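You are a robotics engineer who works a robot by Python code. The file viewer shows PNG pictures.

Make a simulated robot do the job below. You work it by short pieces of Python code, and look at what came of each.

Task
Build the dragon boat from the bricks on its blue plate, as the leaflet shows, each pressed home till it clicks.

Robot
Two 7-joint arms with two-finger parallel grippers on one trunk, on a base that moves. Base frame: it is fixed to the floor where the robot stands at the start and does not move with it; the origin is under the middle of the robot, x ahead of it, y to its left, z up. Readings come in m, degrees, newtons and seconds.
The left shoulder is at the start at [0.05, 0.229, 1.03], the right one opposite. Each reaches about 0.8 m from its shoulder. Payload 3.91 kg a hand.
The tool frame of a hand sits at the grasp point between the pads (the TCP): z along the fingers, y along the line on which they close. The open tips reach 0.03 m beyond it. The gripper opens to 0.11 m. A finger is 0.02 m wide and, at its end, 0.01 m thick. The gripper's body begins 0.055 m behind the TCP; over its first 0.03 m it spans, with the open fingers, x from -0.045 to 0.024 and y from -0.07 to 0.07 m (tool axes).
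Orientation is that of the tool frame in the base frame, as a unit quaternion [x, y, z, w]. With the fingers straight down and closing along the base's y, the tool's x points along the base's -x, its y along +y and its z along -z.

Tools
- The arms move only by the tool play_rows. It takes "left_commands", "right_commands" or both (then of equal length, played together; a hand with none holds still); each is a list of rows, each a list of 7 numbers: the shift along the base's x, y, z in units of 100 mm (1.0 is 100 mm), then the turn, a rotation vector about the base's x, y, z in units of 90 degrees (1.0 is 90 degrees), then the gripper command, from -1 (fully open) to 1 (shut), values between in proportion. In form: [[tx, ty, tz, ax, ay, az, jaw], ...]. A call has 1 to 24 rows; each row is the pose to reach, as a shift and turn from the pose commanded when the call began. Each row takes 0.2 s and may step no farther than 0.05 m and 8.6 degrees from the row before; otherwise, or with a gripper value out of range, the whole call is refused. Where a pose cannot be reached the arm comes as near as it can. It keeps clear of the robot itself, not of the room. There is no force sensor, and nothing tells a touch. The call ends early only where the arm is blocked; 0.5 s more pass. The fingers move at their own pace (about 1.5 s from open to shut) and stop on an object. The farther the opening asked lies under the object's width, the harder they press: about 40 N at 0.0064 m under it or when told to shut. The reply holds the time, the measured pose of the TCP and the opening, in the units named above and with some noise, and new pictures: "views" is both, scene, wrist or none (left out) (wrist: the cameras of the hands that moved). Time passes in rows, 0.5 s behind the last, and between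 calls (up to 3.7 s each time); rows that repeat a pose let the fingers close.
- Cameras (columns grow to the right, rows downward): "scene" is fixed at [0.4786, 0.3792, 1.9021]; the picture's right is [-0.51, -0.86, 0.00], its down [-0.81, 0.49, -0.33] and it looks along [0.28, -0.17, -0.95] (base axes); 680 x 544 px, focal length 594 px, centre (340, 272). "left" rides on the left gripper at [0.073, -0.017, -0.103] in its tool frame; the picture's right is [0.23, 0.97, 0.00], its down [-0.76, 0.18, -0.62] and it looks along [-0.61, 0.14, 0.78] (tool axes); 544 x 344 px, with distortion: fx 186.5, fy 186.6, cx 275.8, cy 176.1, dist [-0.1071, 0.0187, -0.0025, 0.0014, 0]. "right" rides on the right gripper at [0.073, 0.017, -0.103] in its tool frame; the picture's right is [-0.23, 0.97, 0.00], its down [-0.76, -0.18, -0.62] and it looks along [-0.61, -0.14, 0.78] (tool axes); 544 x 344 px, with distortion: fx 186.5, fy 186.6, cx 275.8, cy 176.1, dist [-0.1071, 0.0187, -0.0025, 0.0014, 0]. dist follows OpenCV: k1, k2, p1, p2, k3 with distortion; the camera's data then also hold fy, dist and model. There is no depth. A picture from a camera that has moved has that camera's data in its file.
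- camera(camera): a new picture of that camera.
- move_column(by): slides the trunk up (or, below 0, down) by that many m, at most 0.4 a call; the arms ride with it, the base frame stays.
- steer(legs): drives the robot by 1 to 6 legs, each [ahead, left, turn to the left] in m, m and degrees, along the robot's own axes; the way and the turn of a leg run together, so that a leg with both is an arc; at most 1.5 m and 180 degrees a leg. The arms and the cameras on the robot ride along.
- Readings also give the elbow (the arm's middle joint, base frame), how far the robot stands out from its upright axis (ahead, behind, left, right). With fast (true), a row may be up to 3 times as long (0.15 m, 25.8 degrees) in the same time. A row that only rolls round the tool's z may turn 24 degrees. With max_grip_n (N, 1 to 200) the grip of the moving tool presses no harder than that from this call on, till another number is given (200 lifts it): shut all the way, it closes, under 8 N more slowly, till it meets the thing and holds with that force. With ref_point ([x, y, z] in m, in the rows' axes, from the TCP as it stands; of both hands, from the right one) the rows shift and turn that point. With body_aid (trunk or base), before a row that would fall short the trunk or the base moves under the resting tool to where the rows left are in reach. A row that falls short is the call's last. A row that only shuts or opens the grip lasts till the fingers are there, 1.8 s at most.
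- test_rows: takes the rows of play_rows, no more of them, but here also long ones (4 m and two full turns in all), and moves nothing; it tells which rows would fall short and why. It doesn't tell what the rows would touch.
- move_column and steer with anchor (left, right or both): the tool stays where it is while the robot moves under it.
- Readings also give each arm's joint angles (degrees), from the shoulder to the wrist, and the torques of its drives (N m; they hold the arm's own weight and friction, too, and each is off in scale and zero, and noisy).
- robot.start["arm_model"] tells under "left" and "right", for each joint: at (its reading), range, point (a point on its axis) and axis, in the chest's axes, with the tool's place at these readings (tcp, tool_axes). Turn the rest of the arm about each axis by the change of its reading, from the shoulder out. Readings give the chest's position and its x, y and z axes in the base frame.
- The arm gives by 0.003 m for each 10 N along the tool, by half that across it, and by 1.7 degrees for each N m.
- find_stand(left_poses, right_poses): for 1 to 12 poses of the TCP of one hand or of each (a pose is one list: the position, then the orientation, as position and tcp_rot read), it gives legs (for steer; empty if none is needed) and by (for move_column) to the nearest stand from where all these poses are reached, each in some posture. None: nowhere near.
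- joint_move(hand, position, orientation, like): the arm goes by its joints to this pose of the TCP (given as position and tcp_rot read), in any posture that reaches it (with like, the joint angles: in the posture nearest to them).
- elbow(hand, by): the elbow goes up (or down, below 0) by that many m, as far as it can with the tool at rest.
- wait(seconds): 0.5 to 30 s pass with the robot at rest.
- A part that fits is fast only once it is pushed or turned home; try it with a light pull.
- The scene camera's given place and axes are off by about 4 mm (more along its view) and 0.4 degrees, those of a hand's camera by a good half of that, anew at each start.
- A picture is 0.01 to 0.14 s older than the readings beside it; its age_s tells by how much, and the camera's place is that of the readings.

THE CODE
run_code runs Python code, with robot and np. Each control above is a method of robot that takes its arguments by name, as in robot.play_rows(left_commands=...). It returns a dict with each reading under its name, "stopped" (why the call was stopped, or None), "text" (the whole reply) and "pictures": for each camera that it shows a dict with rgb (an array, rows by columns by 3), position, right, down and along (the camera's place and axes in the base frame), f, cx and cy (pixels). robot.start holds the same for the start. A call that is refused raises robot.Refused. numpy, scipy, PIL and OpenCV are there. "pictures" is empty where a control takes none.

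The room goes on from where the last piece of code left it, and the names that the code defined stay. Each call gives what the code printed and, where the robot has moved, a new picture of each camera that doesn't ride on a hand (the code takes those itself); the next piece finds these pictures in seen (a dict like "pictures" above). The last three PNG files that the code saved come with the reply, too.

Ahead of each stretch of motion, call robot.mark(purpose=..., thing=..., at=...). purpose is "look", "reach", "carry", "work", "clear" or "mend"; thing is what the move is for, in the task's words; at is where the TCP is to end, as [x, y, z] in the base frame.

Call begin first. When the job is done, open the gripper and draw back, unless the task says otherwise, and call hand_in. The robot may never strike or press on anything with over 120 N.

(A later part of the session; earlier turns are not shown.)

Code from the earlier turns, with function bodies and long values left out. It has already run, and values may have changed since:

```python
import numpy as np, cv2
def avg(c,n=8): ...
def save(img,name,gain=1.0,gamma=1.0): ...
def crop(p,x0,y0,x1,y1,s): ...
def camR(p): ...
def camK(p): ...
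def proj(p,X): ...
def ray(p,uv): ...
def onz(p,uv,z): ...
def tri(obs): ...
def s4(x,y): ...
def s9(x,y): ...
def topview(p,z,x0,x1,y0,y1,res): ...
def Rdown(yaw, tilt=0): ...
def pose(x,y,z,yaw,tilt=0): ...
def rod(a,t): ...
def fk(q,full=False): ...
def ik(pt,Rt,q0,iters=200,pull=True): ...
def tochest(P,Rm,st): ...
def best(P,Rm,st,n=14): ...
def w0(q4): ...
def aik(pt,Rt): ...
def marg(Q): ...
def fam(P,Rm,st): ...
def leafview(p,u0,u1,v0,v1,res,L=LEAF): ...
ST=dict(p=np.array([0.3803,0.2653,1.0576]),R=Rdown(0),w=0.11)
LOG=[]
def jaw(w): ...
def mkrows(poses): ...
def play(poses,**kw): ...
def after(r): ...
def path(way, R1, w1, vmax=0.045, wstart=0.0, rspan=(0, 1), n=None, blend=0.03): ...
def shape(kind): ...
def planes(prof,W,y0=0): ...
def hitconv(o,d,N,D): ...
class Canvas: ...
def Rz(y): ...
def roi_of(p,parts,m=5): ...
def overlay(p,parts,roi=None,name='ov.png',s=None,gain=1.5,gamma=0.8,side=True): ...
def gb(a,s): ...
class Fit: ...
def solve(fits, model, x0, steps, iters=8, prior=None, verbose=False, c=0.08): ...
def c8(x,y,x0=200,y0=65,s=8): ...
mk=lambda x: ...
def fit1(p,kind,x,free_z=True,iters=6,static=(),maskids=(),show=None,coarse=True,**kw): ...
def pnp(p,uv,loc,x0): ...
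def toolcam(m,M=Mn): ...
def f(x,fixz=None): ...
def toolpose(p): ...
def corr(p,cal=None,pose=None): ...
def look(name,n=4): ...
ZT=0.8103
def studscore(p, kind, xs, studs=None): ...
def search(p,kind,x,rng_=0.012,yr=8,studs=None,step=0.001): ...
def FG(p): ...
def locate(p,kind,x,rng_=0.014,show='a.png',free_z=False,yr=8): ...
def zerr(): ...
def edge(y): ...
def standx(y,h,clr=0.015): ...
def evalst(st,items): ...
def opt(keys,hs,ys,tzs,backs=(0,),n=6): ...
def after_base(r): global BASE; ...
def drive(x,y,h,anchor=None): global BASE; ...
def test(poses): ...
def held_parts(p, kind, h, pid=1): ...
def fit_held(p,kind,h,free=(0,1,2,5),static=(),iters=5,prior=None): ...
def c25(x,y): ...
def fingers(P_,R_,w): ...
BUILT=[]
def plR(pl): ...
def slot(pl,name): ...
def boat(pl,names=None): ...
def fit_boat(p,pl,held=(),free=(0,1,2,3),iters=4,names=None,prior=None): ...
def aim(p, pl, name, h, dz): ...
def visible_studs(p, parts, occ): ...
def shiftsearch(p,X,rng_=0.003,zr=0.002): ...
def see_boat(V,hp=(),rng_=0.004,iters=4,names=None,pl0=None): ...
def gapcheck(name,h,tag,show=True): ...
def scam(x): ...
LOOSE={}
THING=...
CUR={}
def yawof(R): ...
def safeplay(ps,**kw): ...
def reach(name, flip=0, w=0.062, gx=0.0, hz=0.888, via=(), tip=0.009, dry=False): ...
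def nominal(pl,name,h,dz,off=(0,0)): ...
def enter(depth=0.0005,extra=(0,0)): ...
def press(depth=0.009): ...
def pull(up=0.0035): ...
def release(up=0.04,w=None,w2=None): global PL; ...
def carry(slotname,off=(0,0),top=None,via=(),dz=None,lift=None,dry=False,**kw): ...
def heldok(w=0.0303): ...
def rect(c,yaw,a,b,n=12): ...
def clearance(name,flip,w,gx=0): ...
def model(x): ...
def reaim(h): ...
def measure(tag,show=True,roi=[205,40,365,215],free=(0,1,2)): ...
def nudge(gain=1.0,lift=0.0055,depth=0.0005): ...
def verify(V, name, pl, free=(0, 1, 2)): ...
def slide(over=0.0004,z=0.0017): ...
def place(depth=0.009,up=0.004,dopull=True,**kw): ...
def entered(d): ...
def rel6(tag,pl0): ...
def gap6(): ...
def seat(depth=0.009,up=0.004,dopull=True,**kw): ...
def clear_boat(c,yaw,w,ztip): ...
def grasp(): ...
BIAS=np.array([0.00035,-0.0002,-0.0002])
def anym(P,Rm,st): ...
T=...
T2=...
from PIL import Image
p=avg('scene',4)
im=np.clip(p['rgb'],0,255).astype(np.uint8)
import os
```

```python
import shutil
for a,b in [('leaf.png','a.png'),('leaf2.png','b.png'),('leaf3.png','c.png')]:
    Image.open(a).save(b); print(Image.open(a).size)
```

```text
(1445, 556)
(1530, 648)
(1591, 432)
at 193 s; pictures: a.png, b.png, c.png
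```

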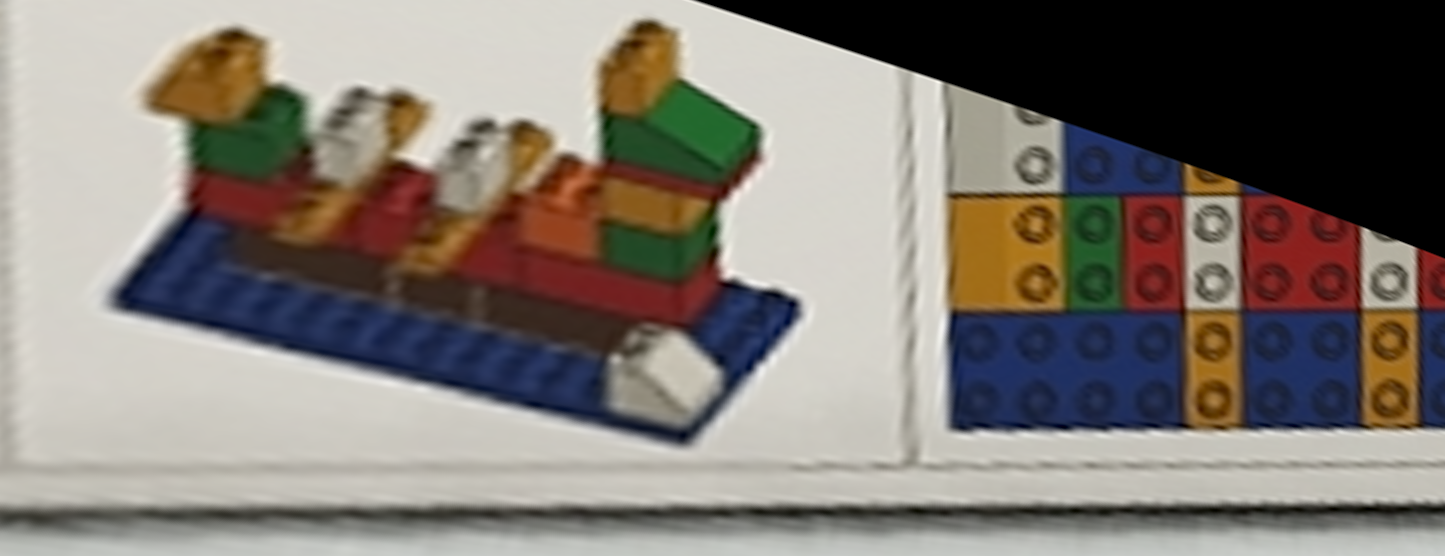

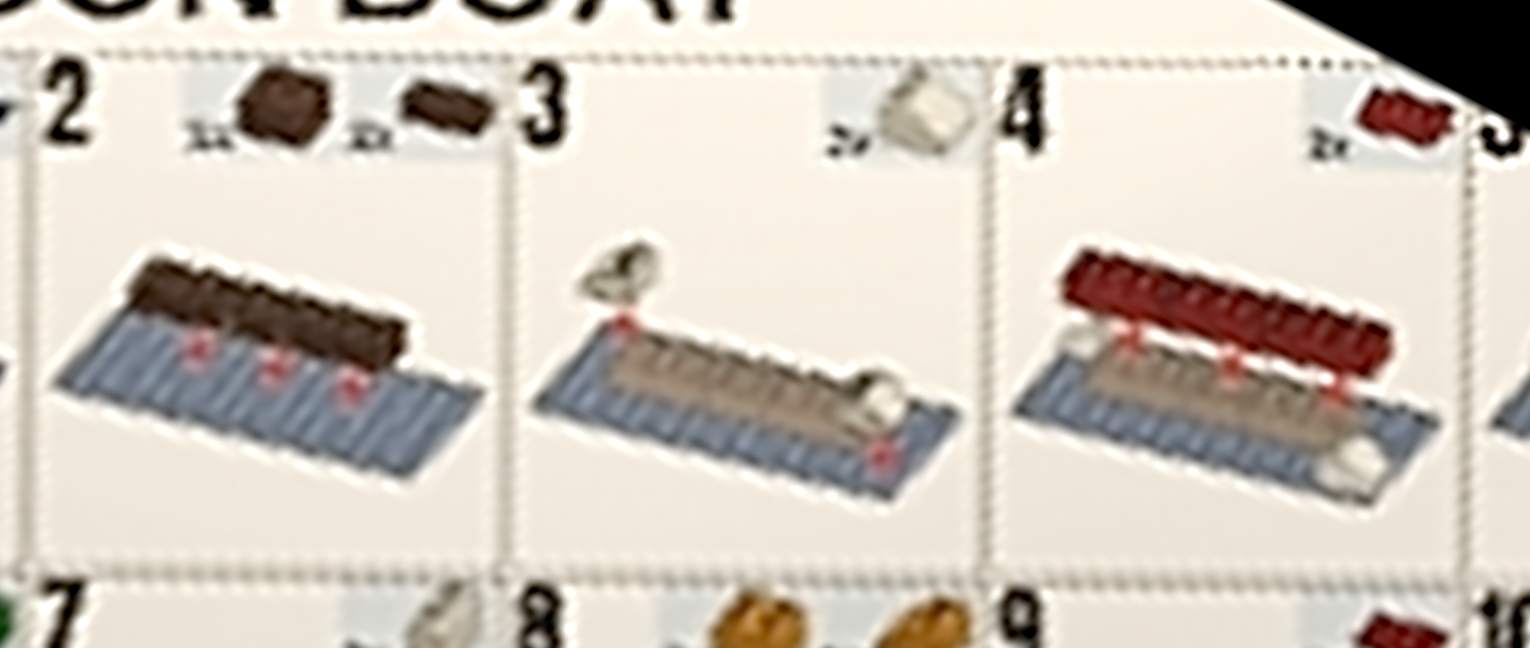

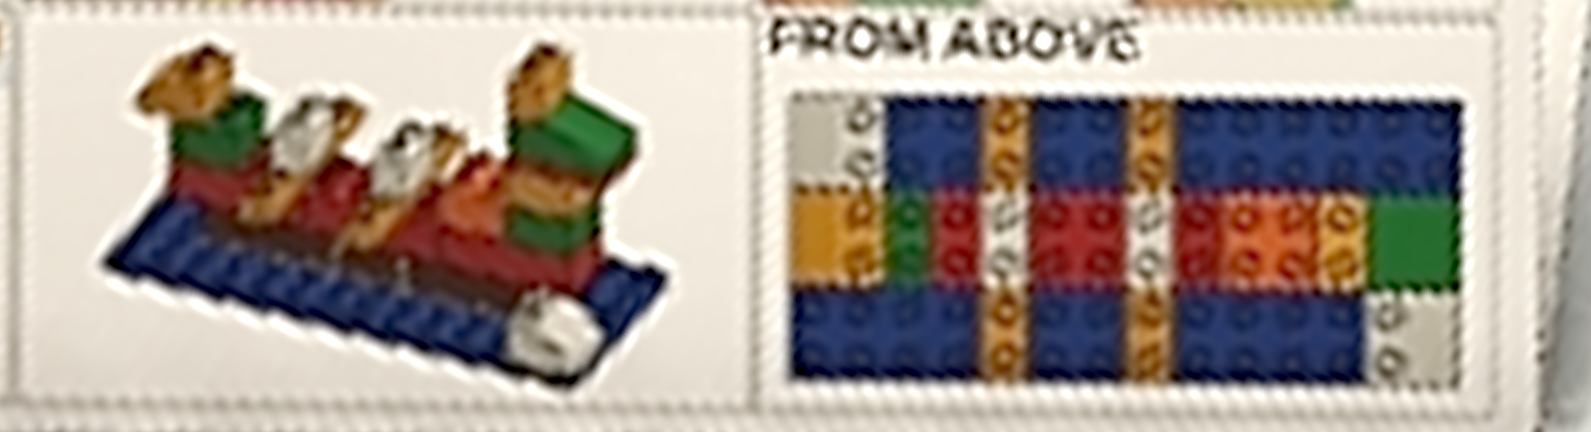

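```python
reach('y22',0,0.052,via=[[0.60,0.13,0.945]],dry=True)
for w in (0.048,0.05,0.052,0.056): print(w,clearance('y22',0,w),clearance('y22',90,w)[:1])
```

```text
11 left hand would fall short: row 8, 9, 10, 11, 12 (row 8: joint 4 at its end (1 is at the shoulder); short by 0.006 m and 0.0 degrees; the last pose is in reach with the trunk moved by -0.2 m; with body_aid the robot looks for a place from which the rows are in reach)
0.048 [(11.3, 'red23'), (124.7, 'plate'), (406.5, 'y12')] [(37.2, 'red23')]
0.05 [(10.3, 'red23'), (123.7, 'plate'), (406.3, 'y12')] [(37.3, 'red23')]
0.052 [(9.3, 'red23'), (122.7, 'plate'), (406.1, 'y12')] [(37.3, 'red23')]
0.056 [(7.3, 'red23'), (120.7, 'plate'), (405.7, 'y12')] [(37.4, 'red23')]
at 193 s; pictures: scene
```

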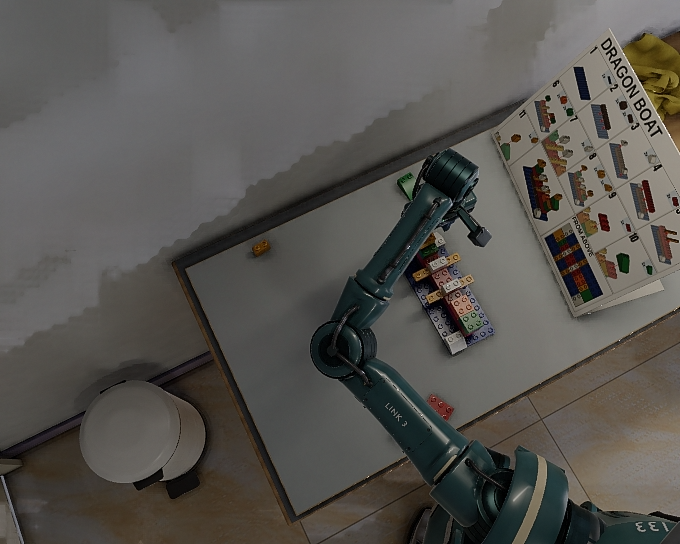

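```python
x=LOOSE['y22']
robot.mark(purpose='reach',thing=THING['y22'],at=[float(x[0]),float(x[1]),ZT+0.039])
drive(-0.02,0.18,-59.5)
V=look('after_drive')
print(ST['p'],LOG[-1]['pos'],V['tp'])
ST['p']=(LOG[-1]['pos']+V['tp'])/2
def yawof(Rm):
    x=-Rm[:,0];return np.degrees(np.arctan2(x[1],x[0]))
print(yawof(ST['R'].as_matrix()),yawof(LOG[-1]['rot'].as_matrix()),yawof(V['tR']))
```

```text
base [ -0.0178   0.1796 -59.7   ]
t 194.8 stop None pos [0.6215, 0.0707, 0.9501] err mm [-0.9  2.7 -1.2] rot [-0.   -0.11  0.24] w 0.0511 
  q [71.2, 74.5, -45.9, 87.3, 83.1, -115.5, 65.1] tq [8.59, 2.29, 4.7, 1.43, 0.07, -0.11, -0.04] elbow z 1.0135 chest [-0.0211, 0.1788, 1.0307]
  cam-tool minus cmd mm [-1.46  2.52 -1.22] deg [-0.09 -0.16  0.27]
[0.62243177 0.06796011 0.95131275] [0.6215 0.0707 0.9501] [0.62097586 0.07048162 0.95009473]
-4.142833670641745 -3.898512149219711 -3.868089653865875
at 195 s; pictures: scene
```

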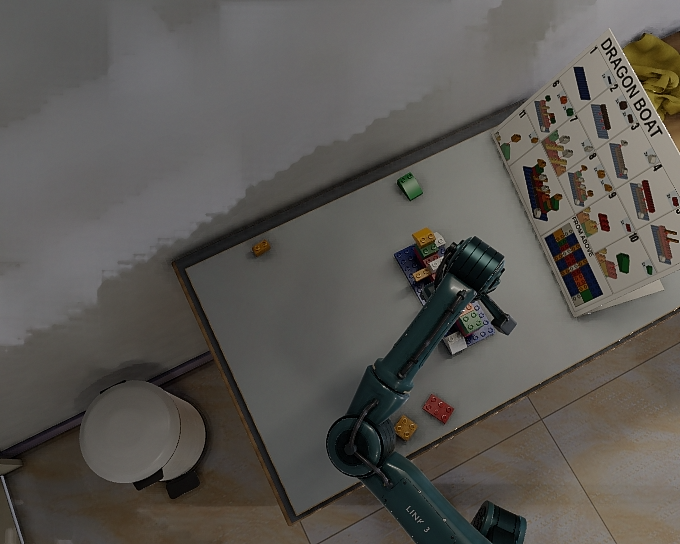

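```python
ST['R']=Rdown(-3.88);ST['p'][2]=0.9505
reach('y22',0,0.051,via=[[0.54,0.17,0.935]],dry=True)
reach('y22',0,0.051,via=[[0.54,0.17,0.935]])
print(CUR['x'])
```

```text
7 every row is in reach
t 197.2 stop None pos [0.4874, 0.2286, 0.8884] err mm [-1.4  0.4  0.4] rot [ 0.13 -0.09 -0.02] w 0.0511 
  q [64.1, 122.7, -64.0, 130.7, 102.7, -83.9, 92.5] tq [-0.21, 3.11, 4.33, -0.86, -0.01, -0.12, -0.08] elbow z 1.1062 chest [-0.0215, 0.1789, 1.0308]
  cam-tool minus cmd mm [-0.03  0.95  0.75] deg [ 0.08 -0.17 -0.03]
  search [ 0.4906  0.2284  0.8103 22.1682] score 0.73 fit [ 0.4907  0.2287  0.8103 22.1407]
  moved from map mm [1.8 0.5]
[ 0.49069206  0.22867242  0.8103     22.1407326 ]
at 197 s; pictures: scene, a.png
```

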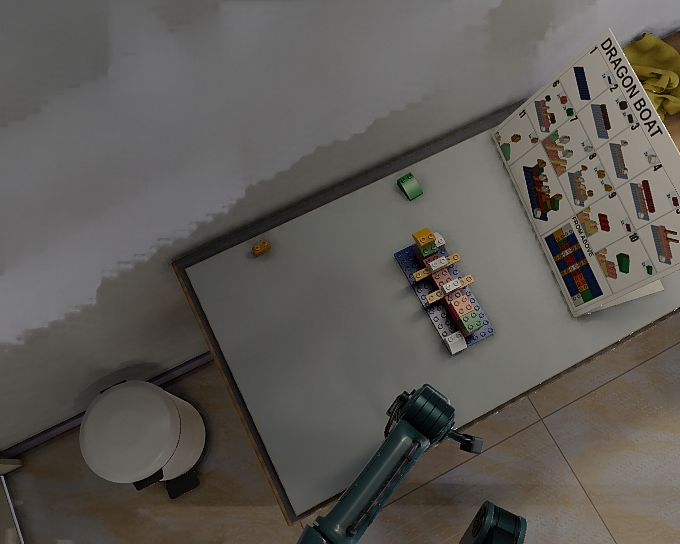

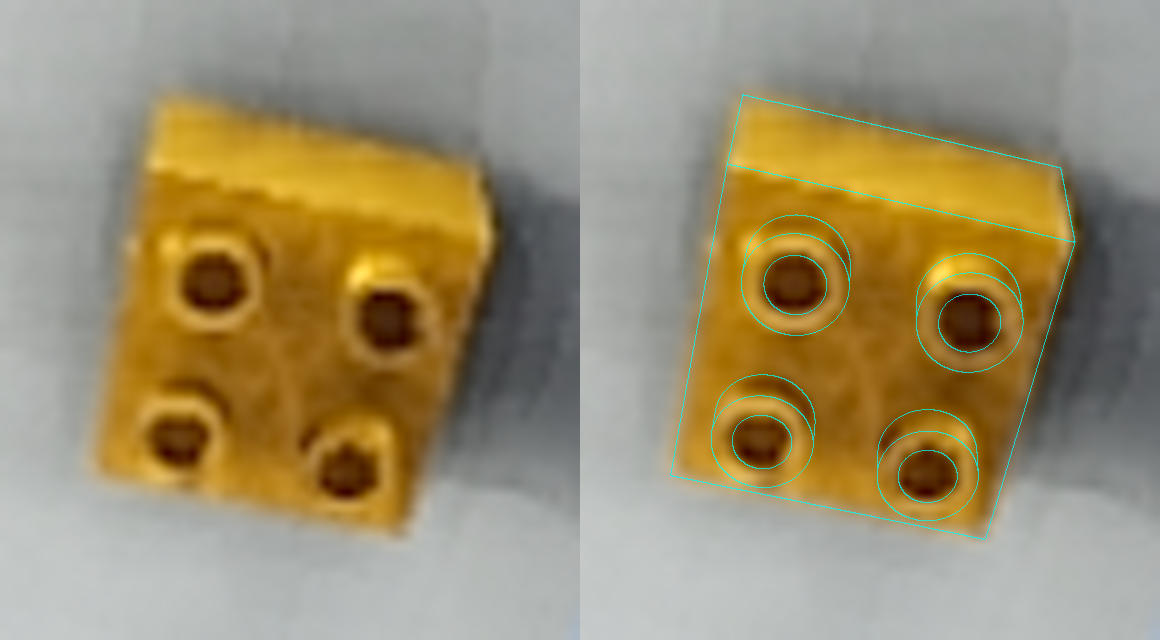

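```python
E=np.array([l['pos']-l['cmd'][0] for l in LOG[-30:-2]])*1000
print(np.round(np.median(E,0),2))
dd=np.array([-0.0005,0.0005,0.0007]);ST['p']=ST['p']+dd
CUR['V']['cmd']=(CUR['V']['cmd'][0]+dd,CUR['V']['cmd'][1])
grasp()
carry('y22',top=0.935,lift=0.90,dry=True);
```

```text
[-0.29 -0.2  -0.52]
t 199.1 stop None pos [0.4915, 0.2268, 0.8492] err mm [ 0.9 -1.8 -0.5] rot [ 0.13 -0.09  0.01] w 0.0302 
  q [63.3, 121.0, -71.8, 130.8, 96.8, -77.4, 93.1] tq [0.26, 3.76, 4.15, -0.06, 0.06, -0.08, -0.04] elbow z 1.0992 chest [-0.0206, 0.1789, 1.0321]
  cam-tool minus cmd mm [ 0.84 -0.91 -0.86] deg [ 0.04 -0.01  0.01]
  search [ 0.4902  0.2267  0.8103 21.1407] score 0.64 fit [ 0.4899  0.2267  0.8103 21.4852]
  held [ 0.68 -0.07 40.4   0.    0.    0.54  0.  ]
  z in hand by readings 38.42
12 every row is in reach
at 199 s; pictures: scene, a.png
```

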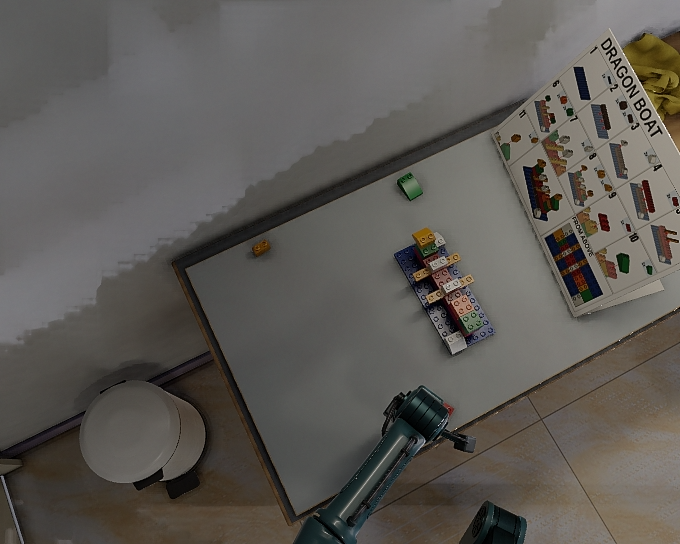

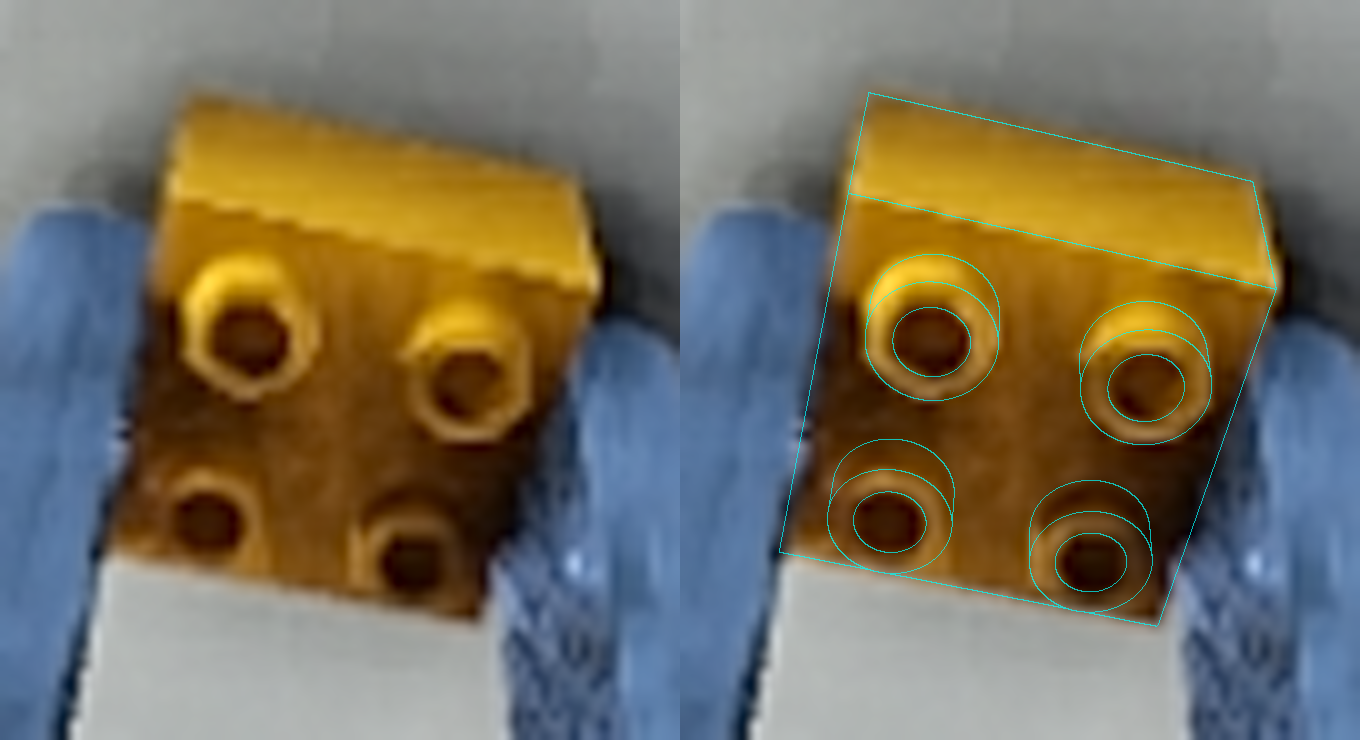

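```python
d=carry('y22',top=0.935,lift=0.905)
print(np.round(CUR['pl'],4))
```

```text
t 201.8 stop None pos [0.5878, 0.0326, 0.9226] err mm [ 1.7  0.1 -0.4] rot [ 0.34 -0.13  0.01] w 0.0302 
  q [72.2, 71.6, -52.2, 92.2, 84.7, -111.2, 73.7] tq [8.7, 1.9, 4.86, 1.04, 0.05, -0.05, -0.12] elbow z 1.006 chest [-0.0215, 0.1786, 1.0285]
  cam-tool minus cmd mm [ 1.85 -0.95 -0.82] deg [ 0.23 -0.19 -0.14]
  boat: studs 19 score 0.41 search [0.6643 0.0261 0.8108] fit [ 0.6641  0.0261  0.8108 -3.8864]
  held [ 1.53 -0.04 38.75  0.    0.    0.    0.  ] to seat mm [-2.24 -0.39 -8.62] yaw 0.04 e [ 1.8 -0.4 -0.6]
[ 0.6641  0.0261  0.8108 -3.8864]
at 202 s; pictures: scene, b.png
```

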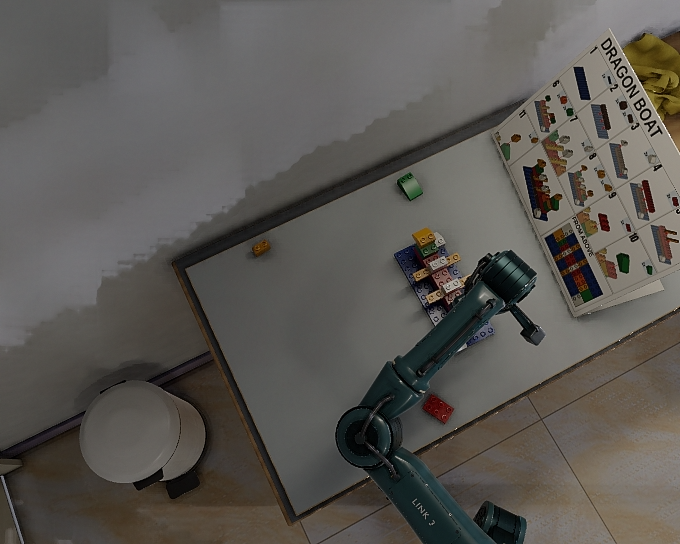

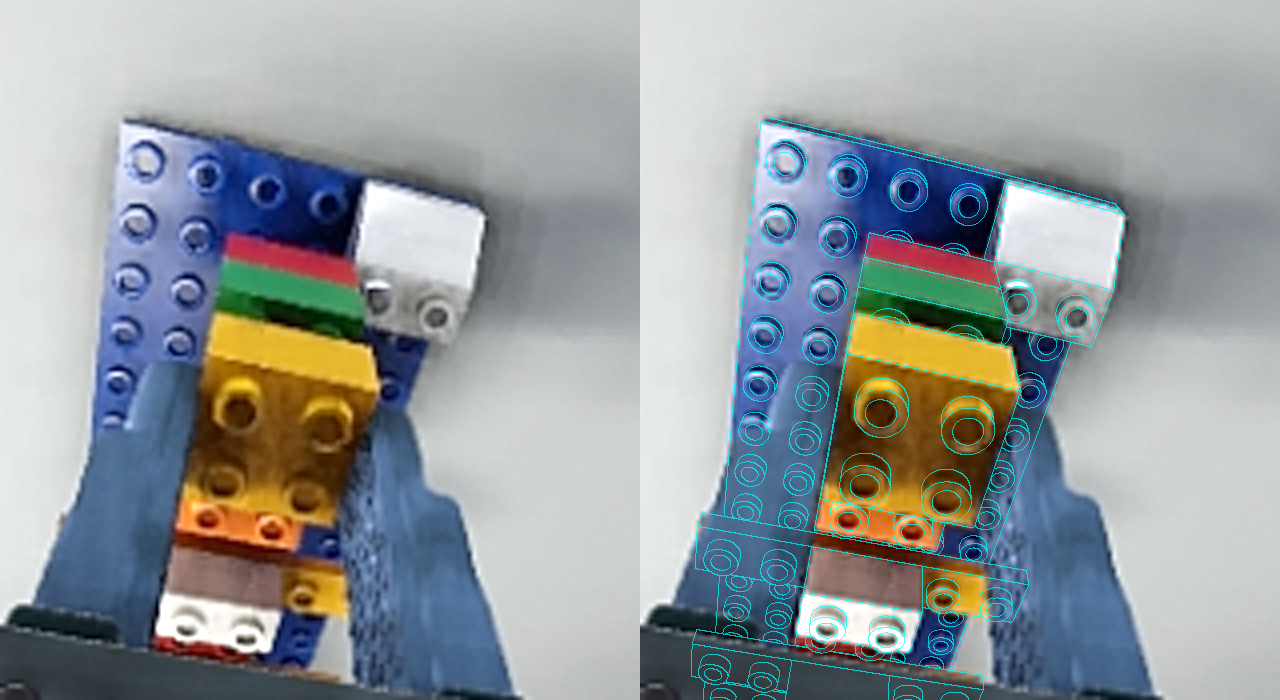

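```python
ST['p']=ST['p']+[0.001,-0.0005,0]
BIAS[:]=[0.00045,-0.0002,-0.0002]
d=measure('pre2')
place(depth=0.008,up=0.003)
```

```text
  cam-tool minus cmd mm [ 0.85 -0.45 -0.82] deg [ 0.23 -0.19 -0.14]
  boat: studs 19 score 0.41 search [0.6641 0.0261 0.8111] fit [ 0.6641  0.0261  0.8108 -3.8891]
  held [ 1.51 -0.04 38.77  0.    0.    0.    0.  ] to seat mm [-2.25 -0.39 -8.61] yaw 0.04 e [ 0.8  0.1 -0.6]
t 202.7 stop None pos [0.5851, 0.0309, 0.9166] err mm [-0.4 -0.7  2.9] rot [ 0.1  -0.35 -0.03] w 0.0302 
  q [71.1, 72.0, -52.3, 93.1, 84.7, -110.0, 74.2] tq [6.99, 1.21, 3.21, 0.85, 0.23, -0.18, -0.13] elbow z 1.0068 chest [-0.022, 0.1788, 1.0287]
  cam-tool minus cmd mm [ 0.78 -0.18  2.65] deg [ 0.12 -0.34  0.01]
  boat: studs 16 score 0.37 search [0.6643 0.0258 0.8116] fit [ 0.6643  0.0262  0.8112 -3.8096]
  held [ 1.38 -0.05 38.78  0.    0.    0.    0.  ] to seat mm [-0.59 -0.02 -2.41] yaw -0.06 e [ 0.2 -0.4  2.8]
t 203.4 stop None pos [0.5857, 0.0327, 0.9126] err mm [0.2 1.1 6.4] rot [ 0.1  -0.46 -0.03] w 0.0302 
  q [70.5, 72.2, -52.3, 93.2, 84.6, -109.3, 74.1] tq [3.91, 0.22, 0.6, 1.32, 0.43, 0.12, -0.07] elbow z 1.004 chest [-0.0219, 0.1794, 1.0295]
  cam-tool minus cmd mm [ 0.35 -0.06  5.16] deg [ 0.03 -0.43 -0.01]
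  boat: studs 16 score 0.41 search [0.6636 0.0258 0.8106] fit [ 0.6639  0.0261  0.8096 -3.8776]
  held [ 1.39 -0.08 38.74  0.    0.    0.    0.  ] to seat mm [-0.67 -0.06  0.95] yaw -0.11 e [0.3 0.5 5.8]
  drop mm 3.36
t 204.3 stop None pos [0.5846, 0.0321, 0.9169] err mm [-0.9  0.5 -0.3] rot [ 0.35  0.22 -0.03] w 0.0302 
  q [71.1, 71.8, -52.0, 92.8, 84.9, -110.5, 74.1] tq [9.51, 2.64, 5.74, 1.74, -0.01, 0.0, -0.05] elbow z 1.0087 chest [-0.0214, 0.1785, 1.0289]
  cam-tool minus cmd mm [ 0.77  0.64 -2.47] deg [ 0.36  0.18 -0.09]
  boat: studs 17 score 0.4 search [0.6631 0.0271 0.8131] fit [ 0.6634  0.0271  0.8123 -4.101 ]
  held [ 1.3  -0.03 38.82  0.    0.    0.    0.  ] to seat mm [-1.2   0.21  0.36] yaw -0.26 e [-0.1  0.6 -1.4]
  plate z rise mm 2.0
OK
at 204 s; pictures: scene, b.png
```

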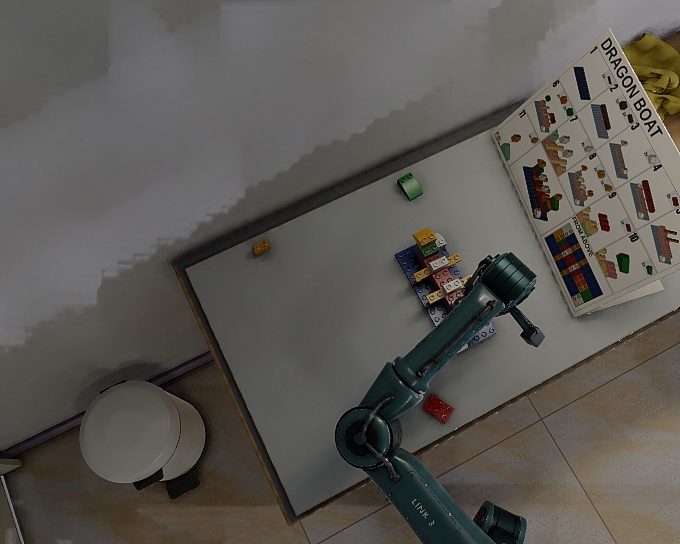

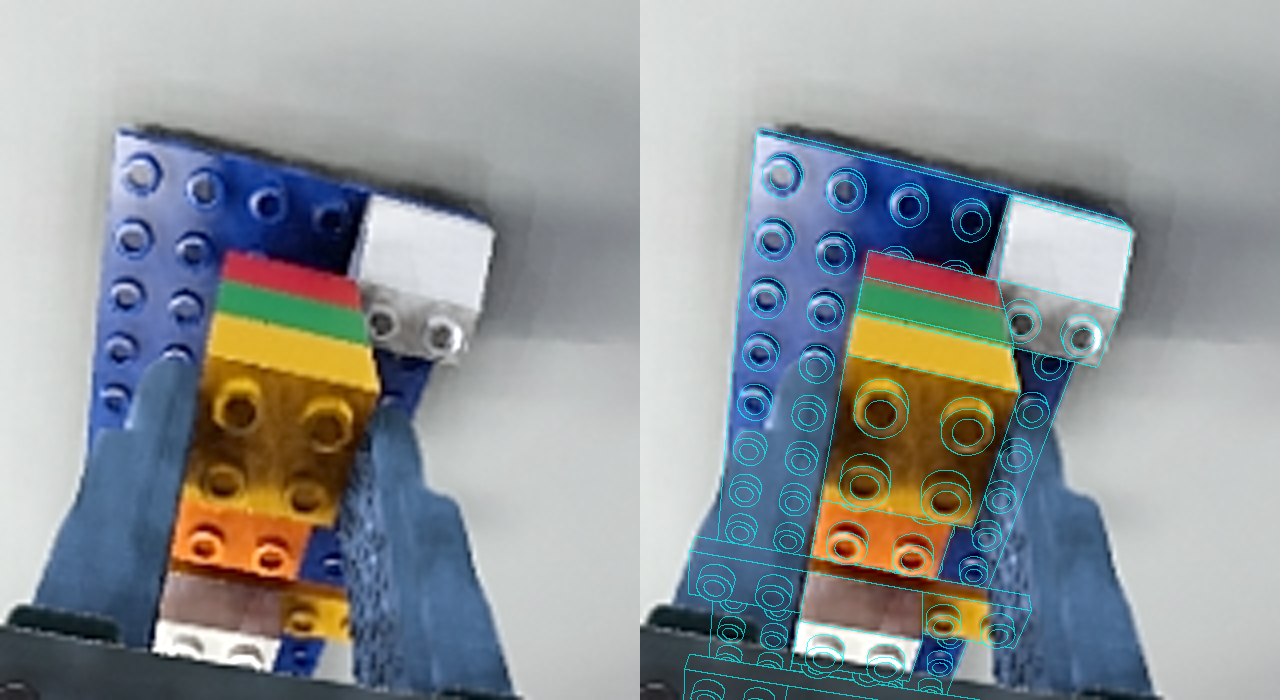

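```python
release(up=0.03,w=0.054)
reach('red23',0,0.054,gx=0.008,hz=0.878,tip=0.002,via=[[0.545,0.09,0.942]],dry=True)
reach('red23',0,0.054,gx=0.008,hz=0.878,tip=0.002,via=[[0.545,0.09,0.942]])
print(CUR['x'])
```

```text
t 206.0 stop None pos [0.5864, 0.0307, 0.9437] err mm [ 0.9 -0.9 -0.5] rot [-0.01 -0.34 -0.15] w 0.0546 
  q [75.6, 70.7, -52.5, 91.5, 85.2, -113.8, 74.0] tq [8.79, 2.17, 4.52, 1.31, 0.05, 0.01, -0.07] elbow z 1.0158 chest [-0.0215, 0.18, 1.0307]
  cam-tool minus cmd mm [ 2.2  -0.26 -1.15] deg [-0.02 -0.28 -0.1 ]
  boat: studs 41 score 0.29 search [0.6634 0.0266 0.8101] fit [ 0.6635  0.0268  0.8096 -3.967 ]
  PL [ 0.6623  0.0267  0.8103 -3.967 ]
6 every row is in reach
t 207.6 stop None pos [0.4923, 0.1617, 0.8772] err mm [-1.3  0.3 -0.8] rot [ 0.07 -0.34 -0.2 ] w 0.0546 
  q [62.0, 106.9, -59.3, 127.5, 98.2, -88.3, 107.1] tq [3.04, 3.83, 4.78, -0.53, 0.1, -0.18, -0.1] elbow z 1.0754 chest [-0.0214, 0.1799, 1.0305]
  cam-tool minus cmd mm [-0.7  -0.67 -1.06] deg [ 0.1  -0.16 -0.33]
  search [ 0.4883  0.156   0.8103 24.9135] score 0.56 fit [ 0.4877  0.1561  0.8103 24.8937]
  moved from map mm [ 1.3 -1.9]
[ 0.48768391  0.15607049  0.8103     24.89368709]
at 208 s; pictures: scene, c.png, a.png
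```

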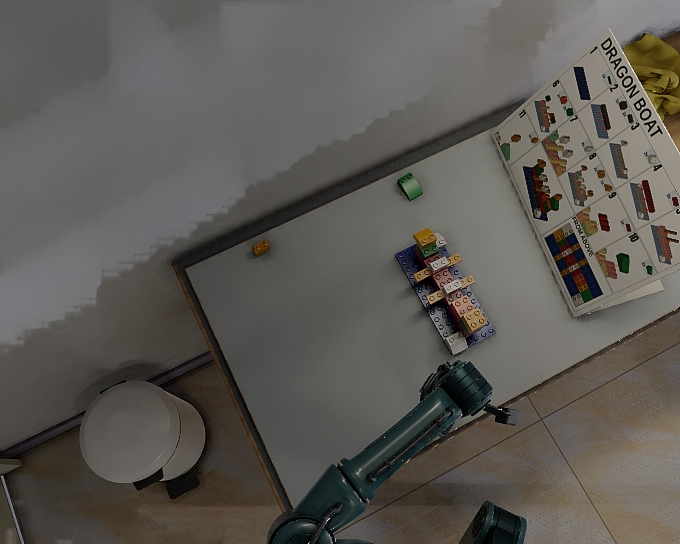

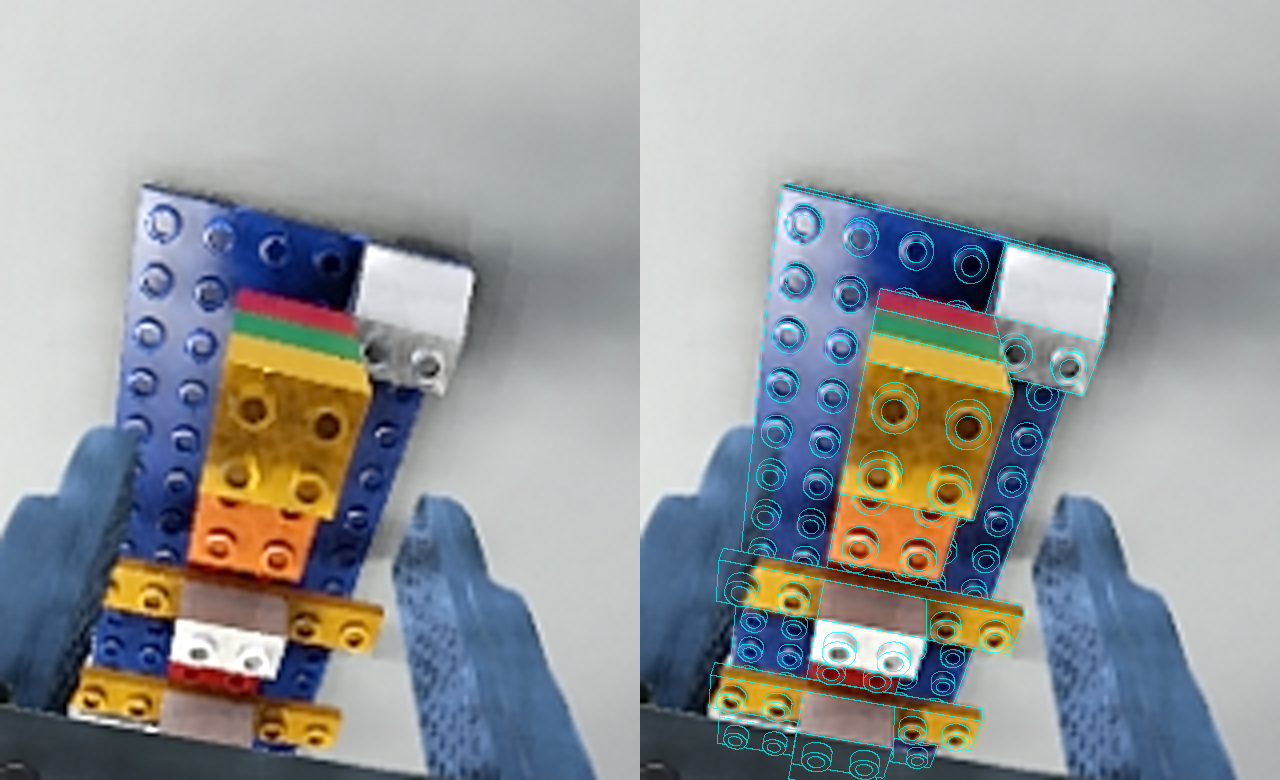

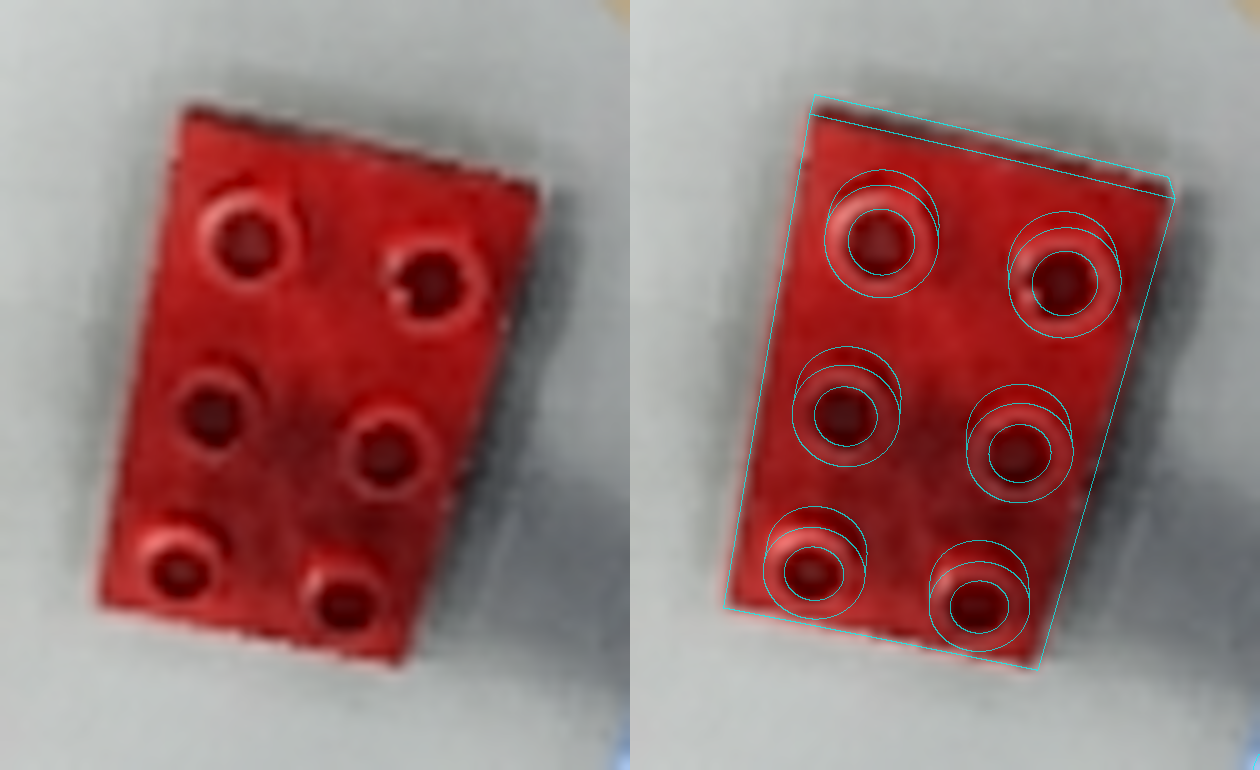

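```python
grasp()
ps=carry('red23',top=0.95,lift=0.925,dry=True)
print(np.round([p[0] for p in ps],3))
```

```text
t 209.3 stop None pos [0.4942, 0.1586, 0.8421] err mm [-0.9 -1.  -0.6] rot [ 0.14 -0.09  0.06] w 0.0309 
  q [61.0, 105.5, -65.8, 127.2, 93.4, -82.5, 107.7] tq [2.93, 3.89, 4.51, 0.33, 0.04, -0.11, -0.04] elbow z 1.0724 chest [-0.0214, 0.18, 1.0308]
  cam-tool minus cmd mm [-0.73 -1.47 -2.4 ] deg [ 0.19 -0.14  0.04]
  search [ 0.4879  0.1546  0.8103 24.8937] score 0.65 fit [ 0.4876  0.1547  0.8103 25.0329]
  held [ 6.79 -0.08 31.79  0.    0.   -0.17  0.  ]
  z in hand by readings 30.6
10 every row is in reach
[[0.495 0.16  0.86 ]
 [0.495 0.16  0.889]
 [0.499 0.153 0.923]
 [0.521 0.122 0.935]
 [0.542 0.09  0.944]
 [0.562 0.061 0.952]
 [0.578 0.038 0.955]
 [0.582 0.032 0.94 ]
 [0.582 0.032 0.936]
 [0.582 0.032 0.934]]
at 209 s; pictures: scene, a.png
```

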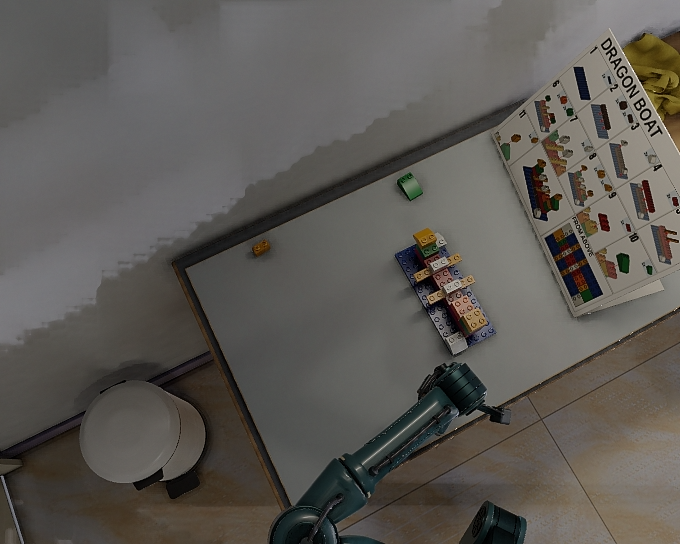

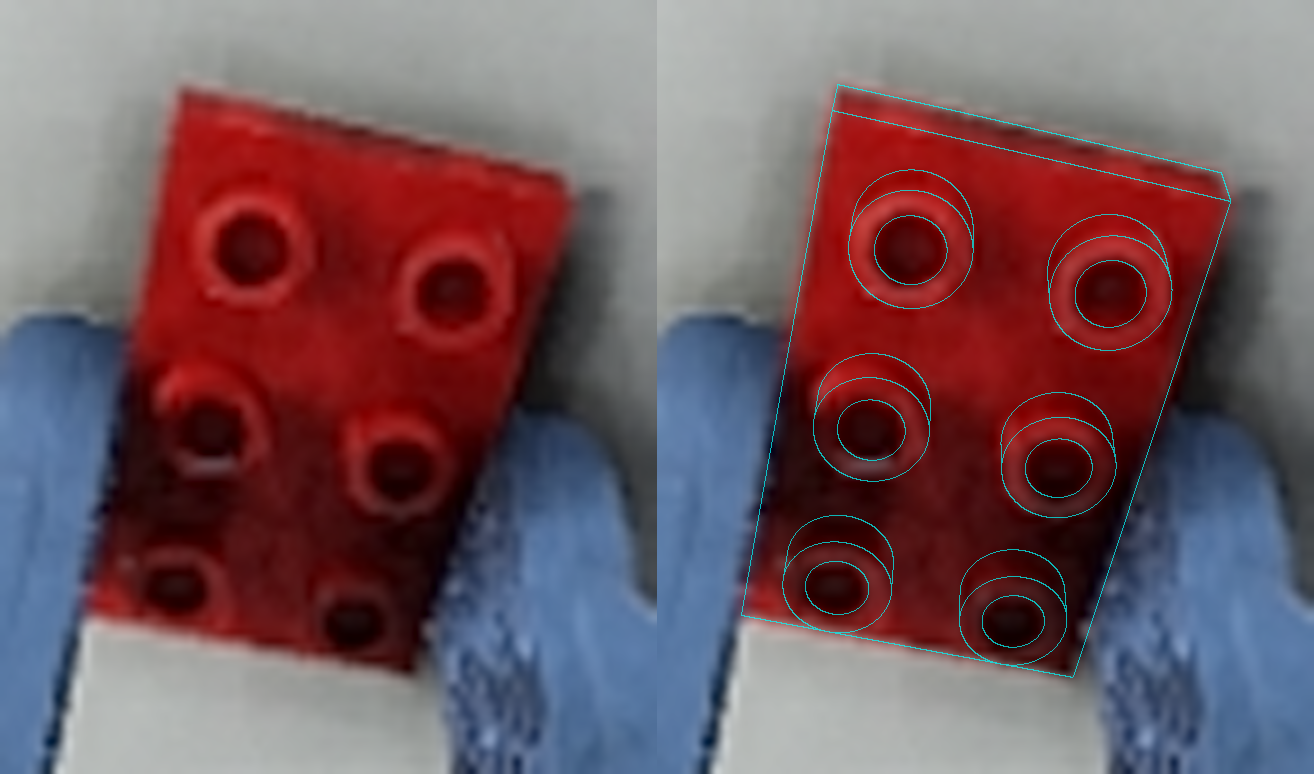

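```python
h=CUR['h'];z1=0.0315;h[:3]+=(z1-h[2])*np.array([-0.55,0.13,1]);CUR['z0']=z1
d=carry('red23',top=0.95,lift=0.925)
print(np.round(CUR['pl'],4))
```

```text
t 211.8 stop None pos [0.5817, 0.0314, 0.9348] err mm [ 0.2 -1.1 -0.1] rot [-0.11  0.    0.18] w 0.0309 
  q [74.6, 71.8, -53.1, 93.1, 86.2, -112.3, 74.9] tq [8.49, 2.35, 5.06, 0.98, 0.07, -0.04, -0.03] elbow z 1.0113 chest [-0.021, 0.1795, 1.0287]
  cam-tool minus cmd mm [ 0.53 -0.14 -0.87] deg [-0.08  0.04  0.13]
  boat: studs 18 score 0.33 search [0.6628 0.026  0.8106] fit [ 0.6625  0.0263  0.8109 -3.9486]
  held [ 6.67 -0.22 31.57  0.    0.    0.    0.  ] to seat mm [-0.6  -0.19 -8.32] yaw -0.11 e [ 0.4 -0.6 -0.5]
[ 0.6625  0.0263  0.8109 -3.9486]
at 212 s; pictures: scene, b.png
```

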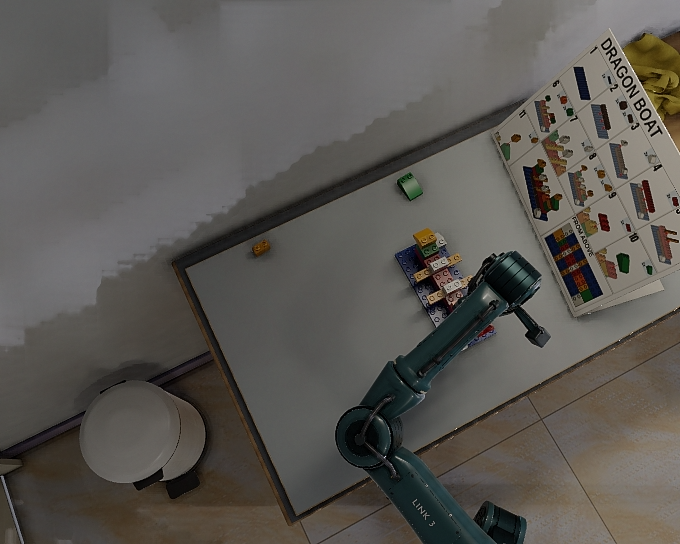

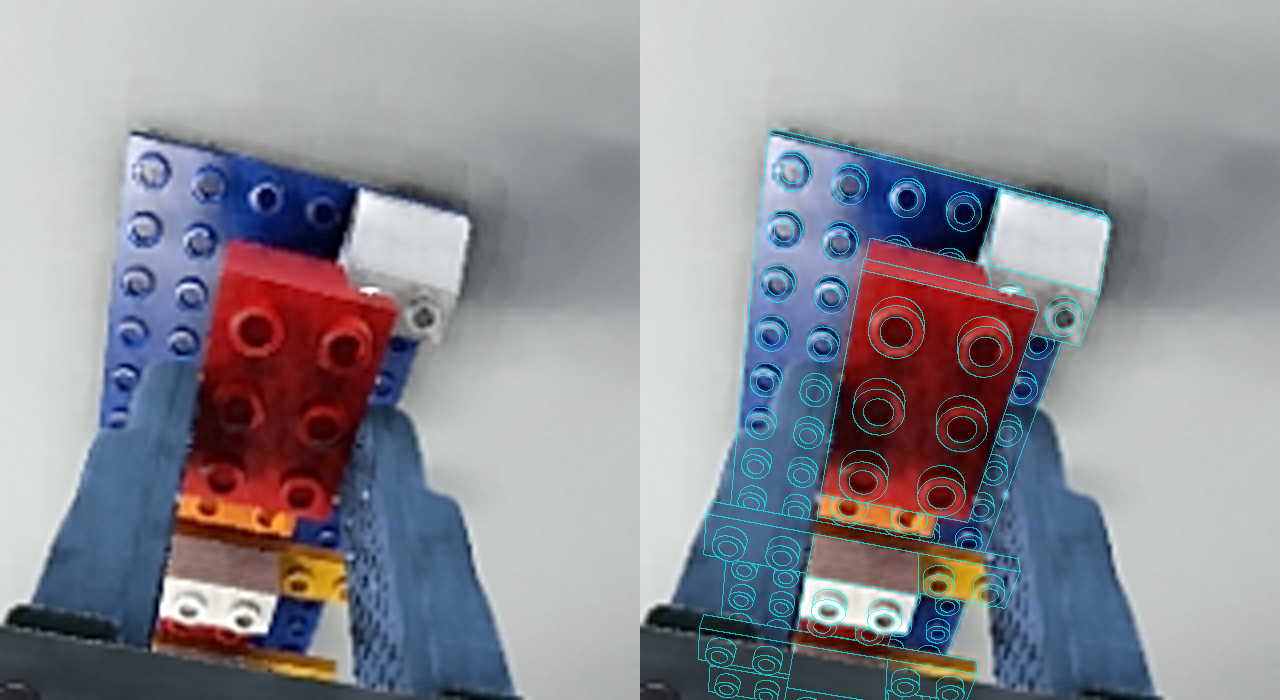

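```python
BIAS[:]=[0.00055,-0.00005,-0.0002]
place(depth=0.008,up=0.003)
```

```text
t 212.6 stop None pos [0.5795, 0.0313, 0.9284] err mm [-2.  -0.7  2.5] rot [-0.35 -0.1   0.29] w 0.0309 
  q [73.4, 72.2, -53.2, 93.7, 86.0, -110.9, 75.0] tq [5.9, 1.72, 3.07, 1.71, 0.5, -0.28, 0.03] elbow z 1.0094 chest [-0.0214, 0.1795, 1.0289]
  cam-tool minus cmd mm [-0.73 -1.34  2.11] deg [-0.27 -0.11  0.17]
  boat: studs 18 score 0.39 search [0.6623 0.0247 0.8106] fit [ 0.6614  0.025   0.8113 -3.9506]
  held [ 6.67 -0.25 31.47  0.    0.    0.    0.  ] to seat mm [-0.54  0.23 -2.04] yaw -0.05 e [-1.4 -1.   2.3]
t 213.3 stop None pos [0.5805, 0.0326, 0.9249] err mm [-1.   0.6  6.5] rot [-0.48 -0.56  0.29] w 0.0309 
  q [72.8, 72.6, -53.2, 94.2, 85.7, -110.1, 75.1] tq [3.61, 0.83, 0.72, 1.59, 0.74, -0.46, -0.02] elbow z 1.0112 chest [-0.0222, 0.18, 1.0302]
  cam-tool minus cmd mm [0.13 0.72 5.84] deg [-0.41 -0.54  0.26]
  boat: studs 17 score 0.31 search [0.6628 0.0265 0.8108] fit [ 0.6625  0.027   0.8105 -3.9543]
  held [ 6.68 -0.27 31.5   0.    0.    0.    0.  ] to seat mm [-0.59  0.31  1.07] yaw -0.14 e [-0.4  0.6  6.2]
  drop mm 3.11
t 214.3 stop None pos [0.5808, 0.0341, 0.9281] err mm [-0.7  2.1 -1.3] rot [0.12 0.23 0.18] w 0.0309 
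  q [73.4, 72.3, -52.9, 93.6, 86.3, -111.4, 74.9] tq [9.74, 1.62, 5.43, 1.24, -0.02, -0.09, -0.05] elbow z 1.0088 chest [-0.0206, 0.1801, 1.0289]
  cam-tool minus cmd mm [ 1.12  0.87 -2.56] deg [0.01 0.3  0.25]
  boat: studs 18 score 0.34 search [0.6631 0.027  0.8116] fit [ 0.6621  0.0274  0.8124 -4.0143]
  held [ 6.67 -0.2  31.52  0.    0.    0.    0.  ] to seat mm [-1.5   0.27  0.28] yaw -0.19 e [ 0.2  1.5 -1.9]
  plate z rise mm 2.1
OK
at 214 s; pictures: scene, b.png
```

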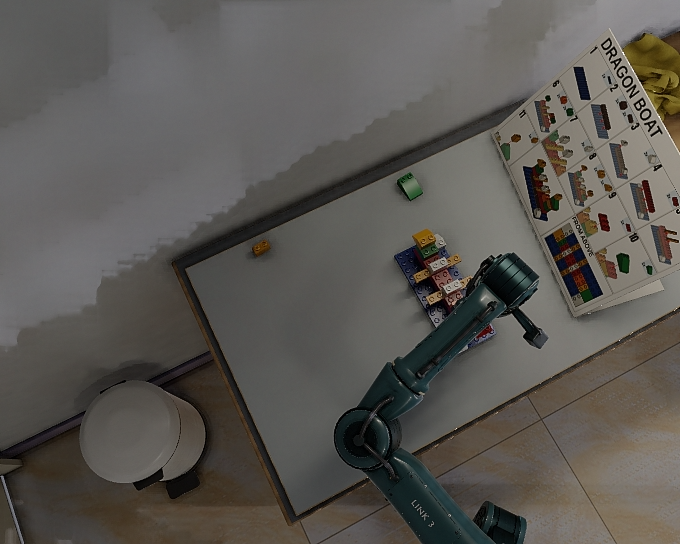

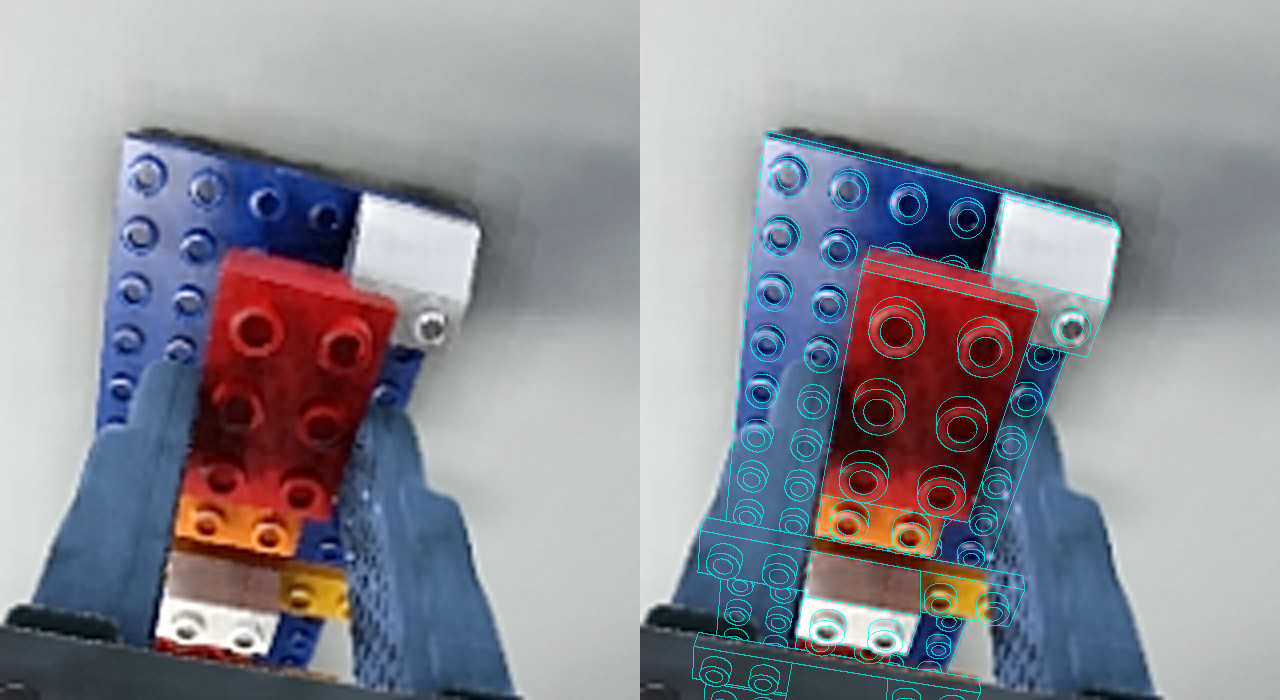

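```python
release(up=0.036,w=0.056)
T=[([0.893,-0.038,0.848],3.2),([0.893,-0.038,0.888],3.2),([0.919,0.286,0.849],3.4),([0.919,0.286,0.888],3.4),([0.582,0.032,0.935],-4),([0.59,0.032,0.958],-4),([0.59,0.032,0.995],-4)]
for st in [(0.111,0.131,-60),(0.11,0.18,-60),(0.117,0.18,-70),(0.117,0.18,-75),(0.123,0.20,-80)]:
    try: print(st,[fam(np.array(p),Rdown(y).as_matrix(),st)[0] for p,y in T],[anym(np.array(p),Rdown(y).as_matrix(),st) for p,y in T])
    except Exception as e: print('ERR',e);break
```

```text
t 216.0 stop None pos [0.581, 0.0338, 0.962] err mm [-0.5  1.8 -0.4] rot [0.12 0.23 0.18] w 0.0557 
  q [82.2, 71.0, -57.3, 91.3, 88.1, -115.4, 75.1] tq [8.7, 0.79, 5.05, 1.22, 0.03, -0.05, -0.03] elbow z 1.0233 chest [-0.0206, 0.18, 1.0287]
  cam-tool minus cmd mm [ 0.03  0.8  -0.66] deg [-0.    0.29  0.21]
  boat: studs 46 score 0.27 search [0.6619 0.0277 0.8096] fit [ 0.6613  0.028   0.8101 -3.7571]
  PL [ 0.6611  0.0281  0.8103 -3.7571]
ERR tuple index out of range
at 216 s; pictures: scene, c.png
```

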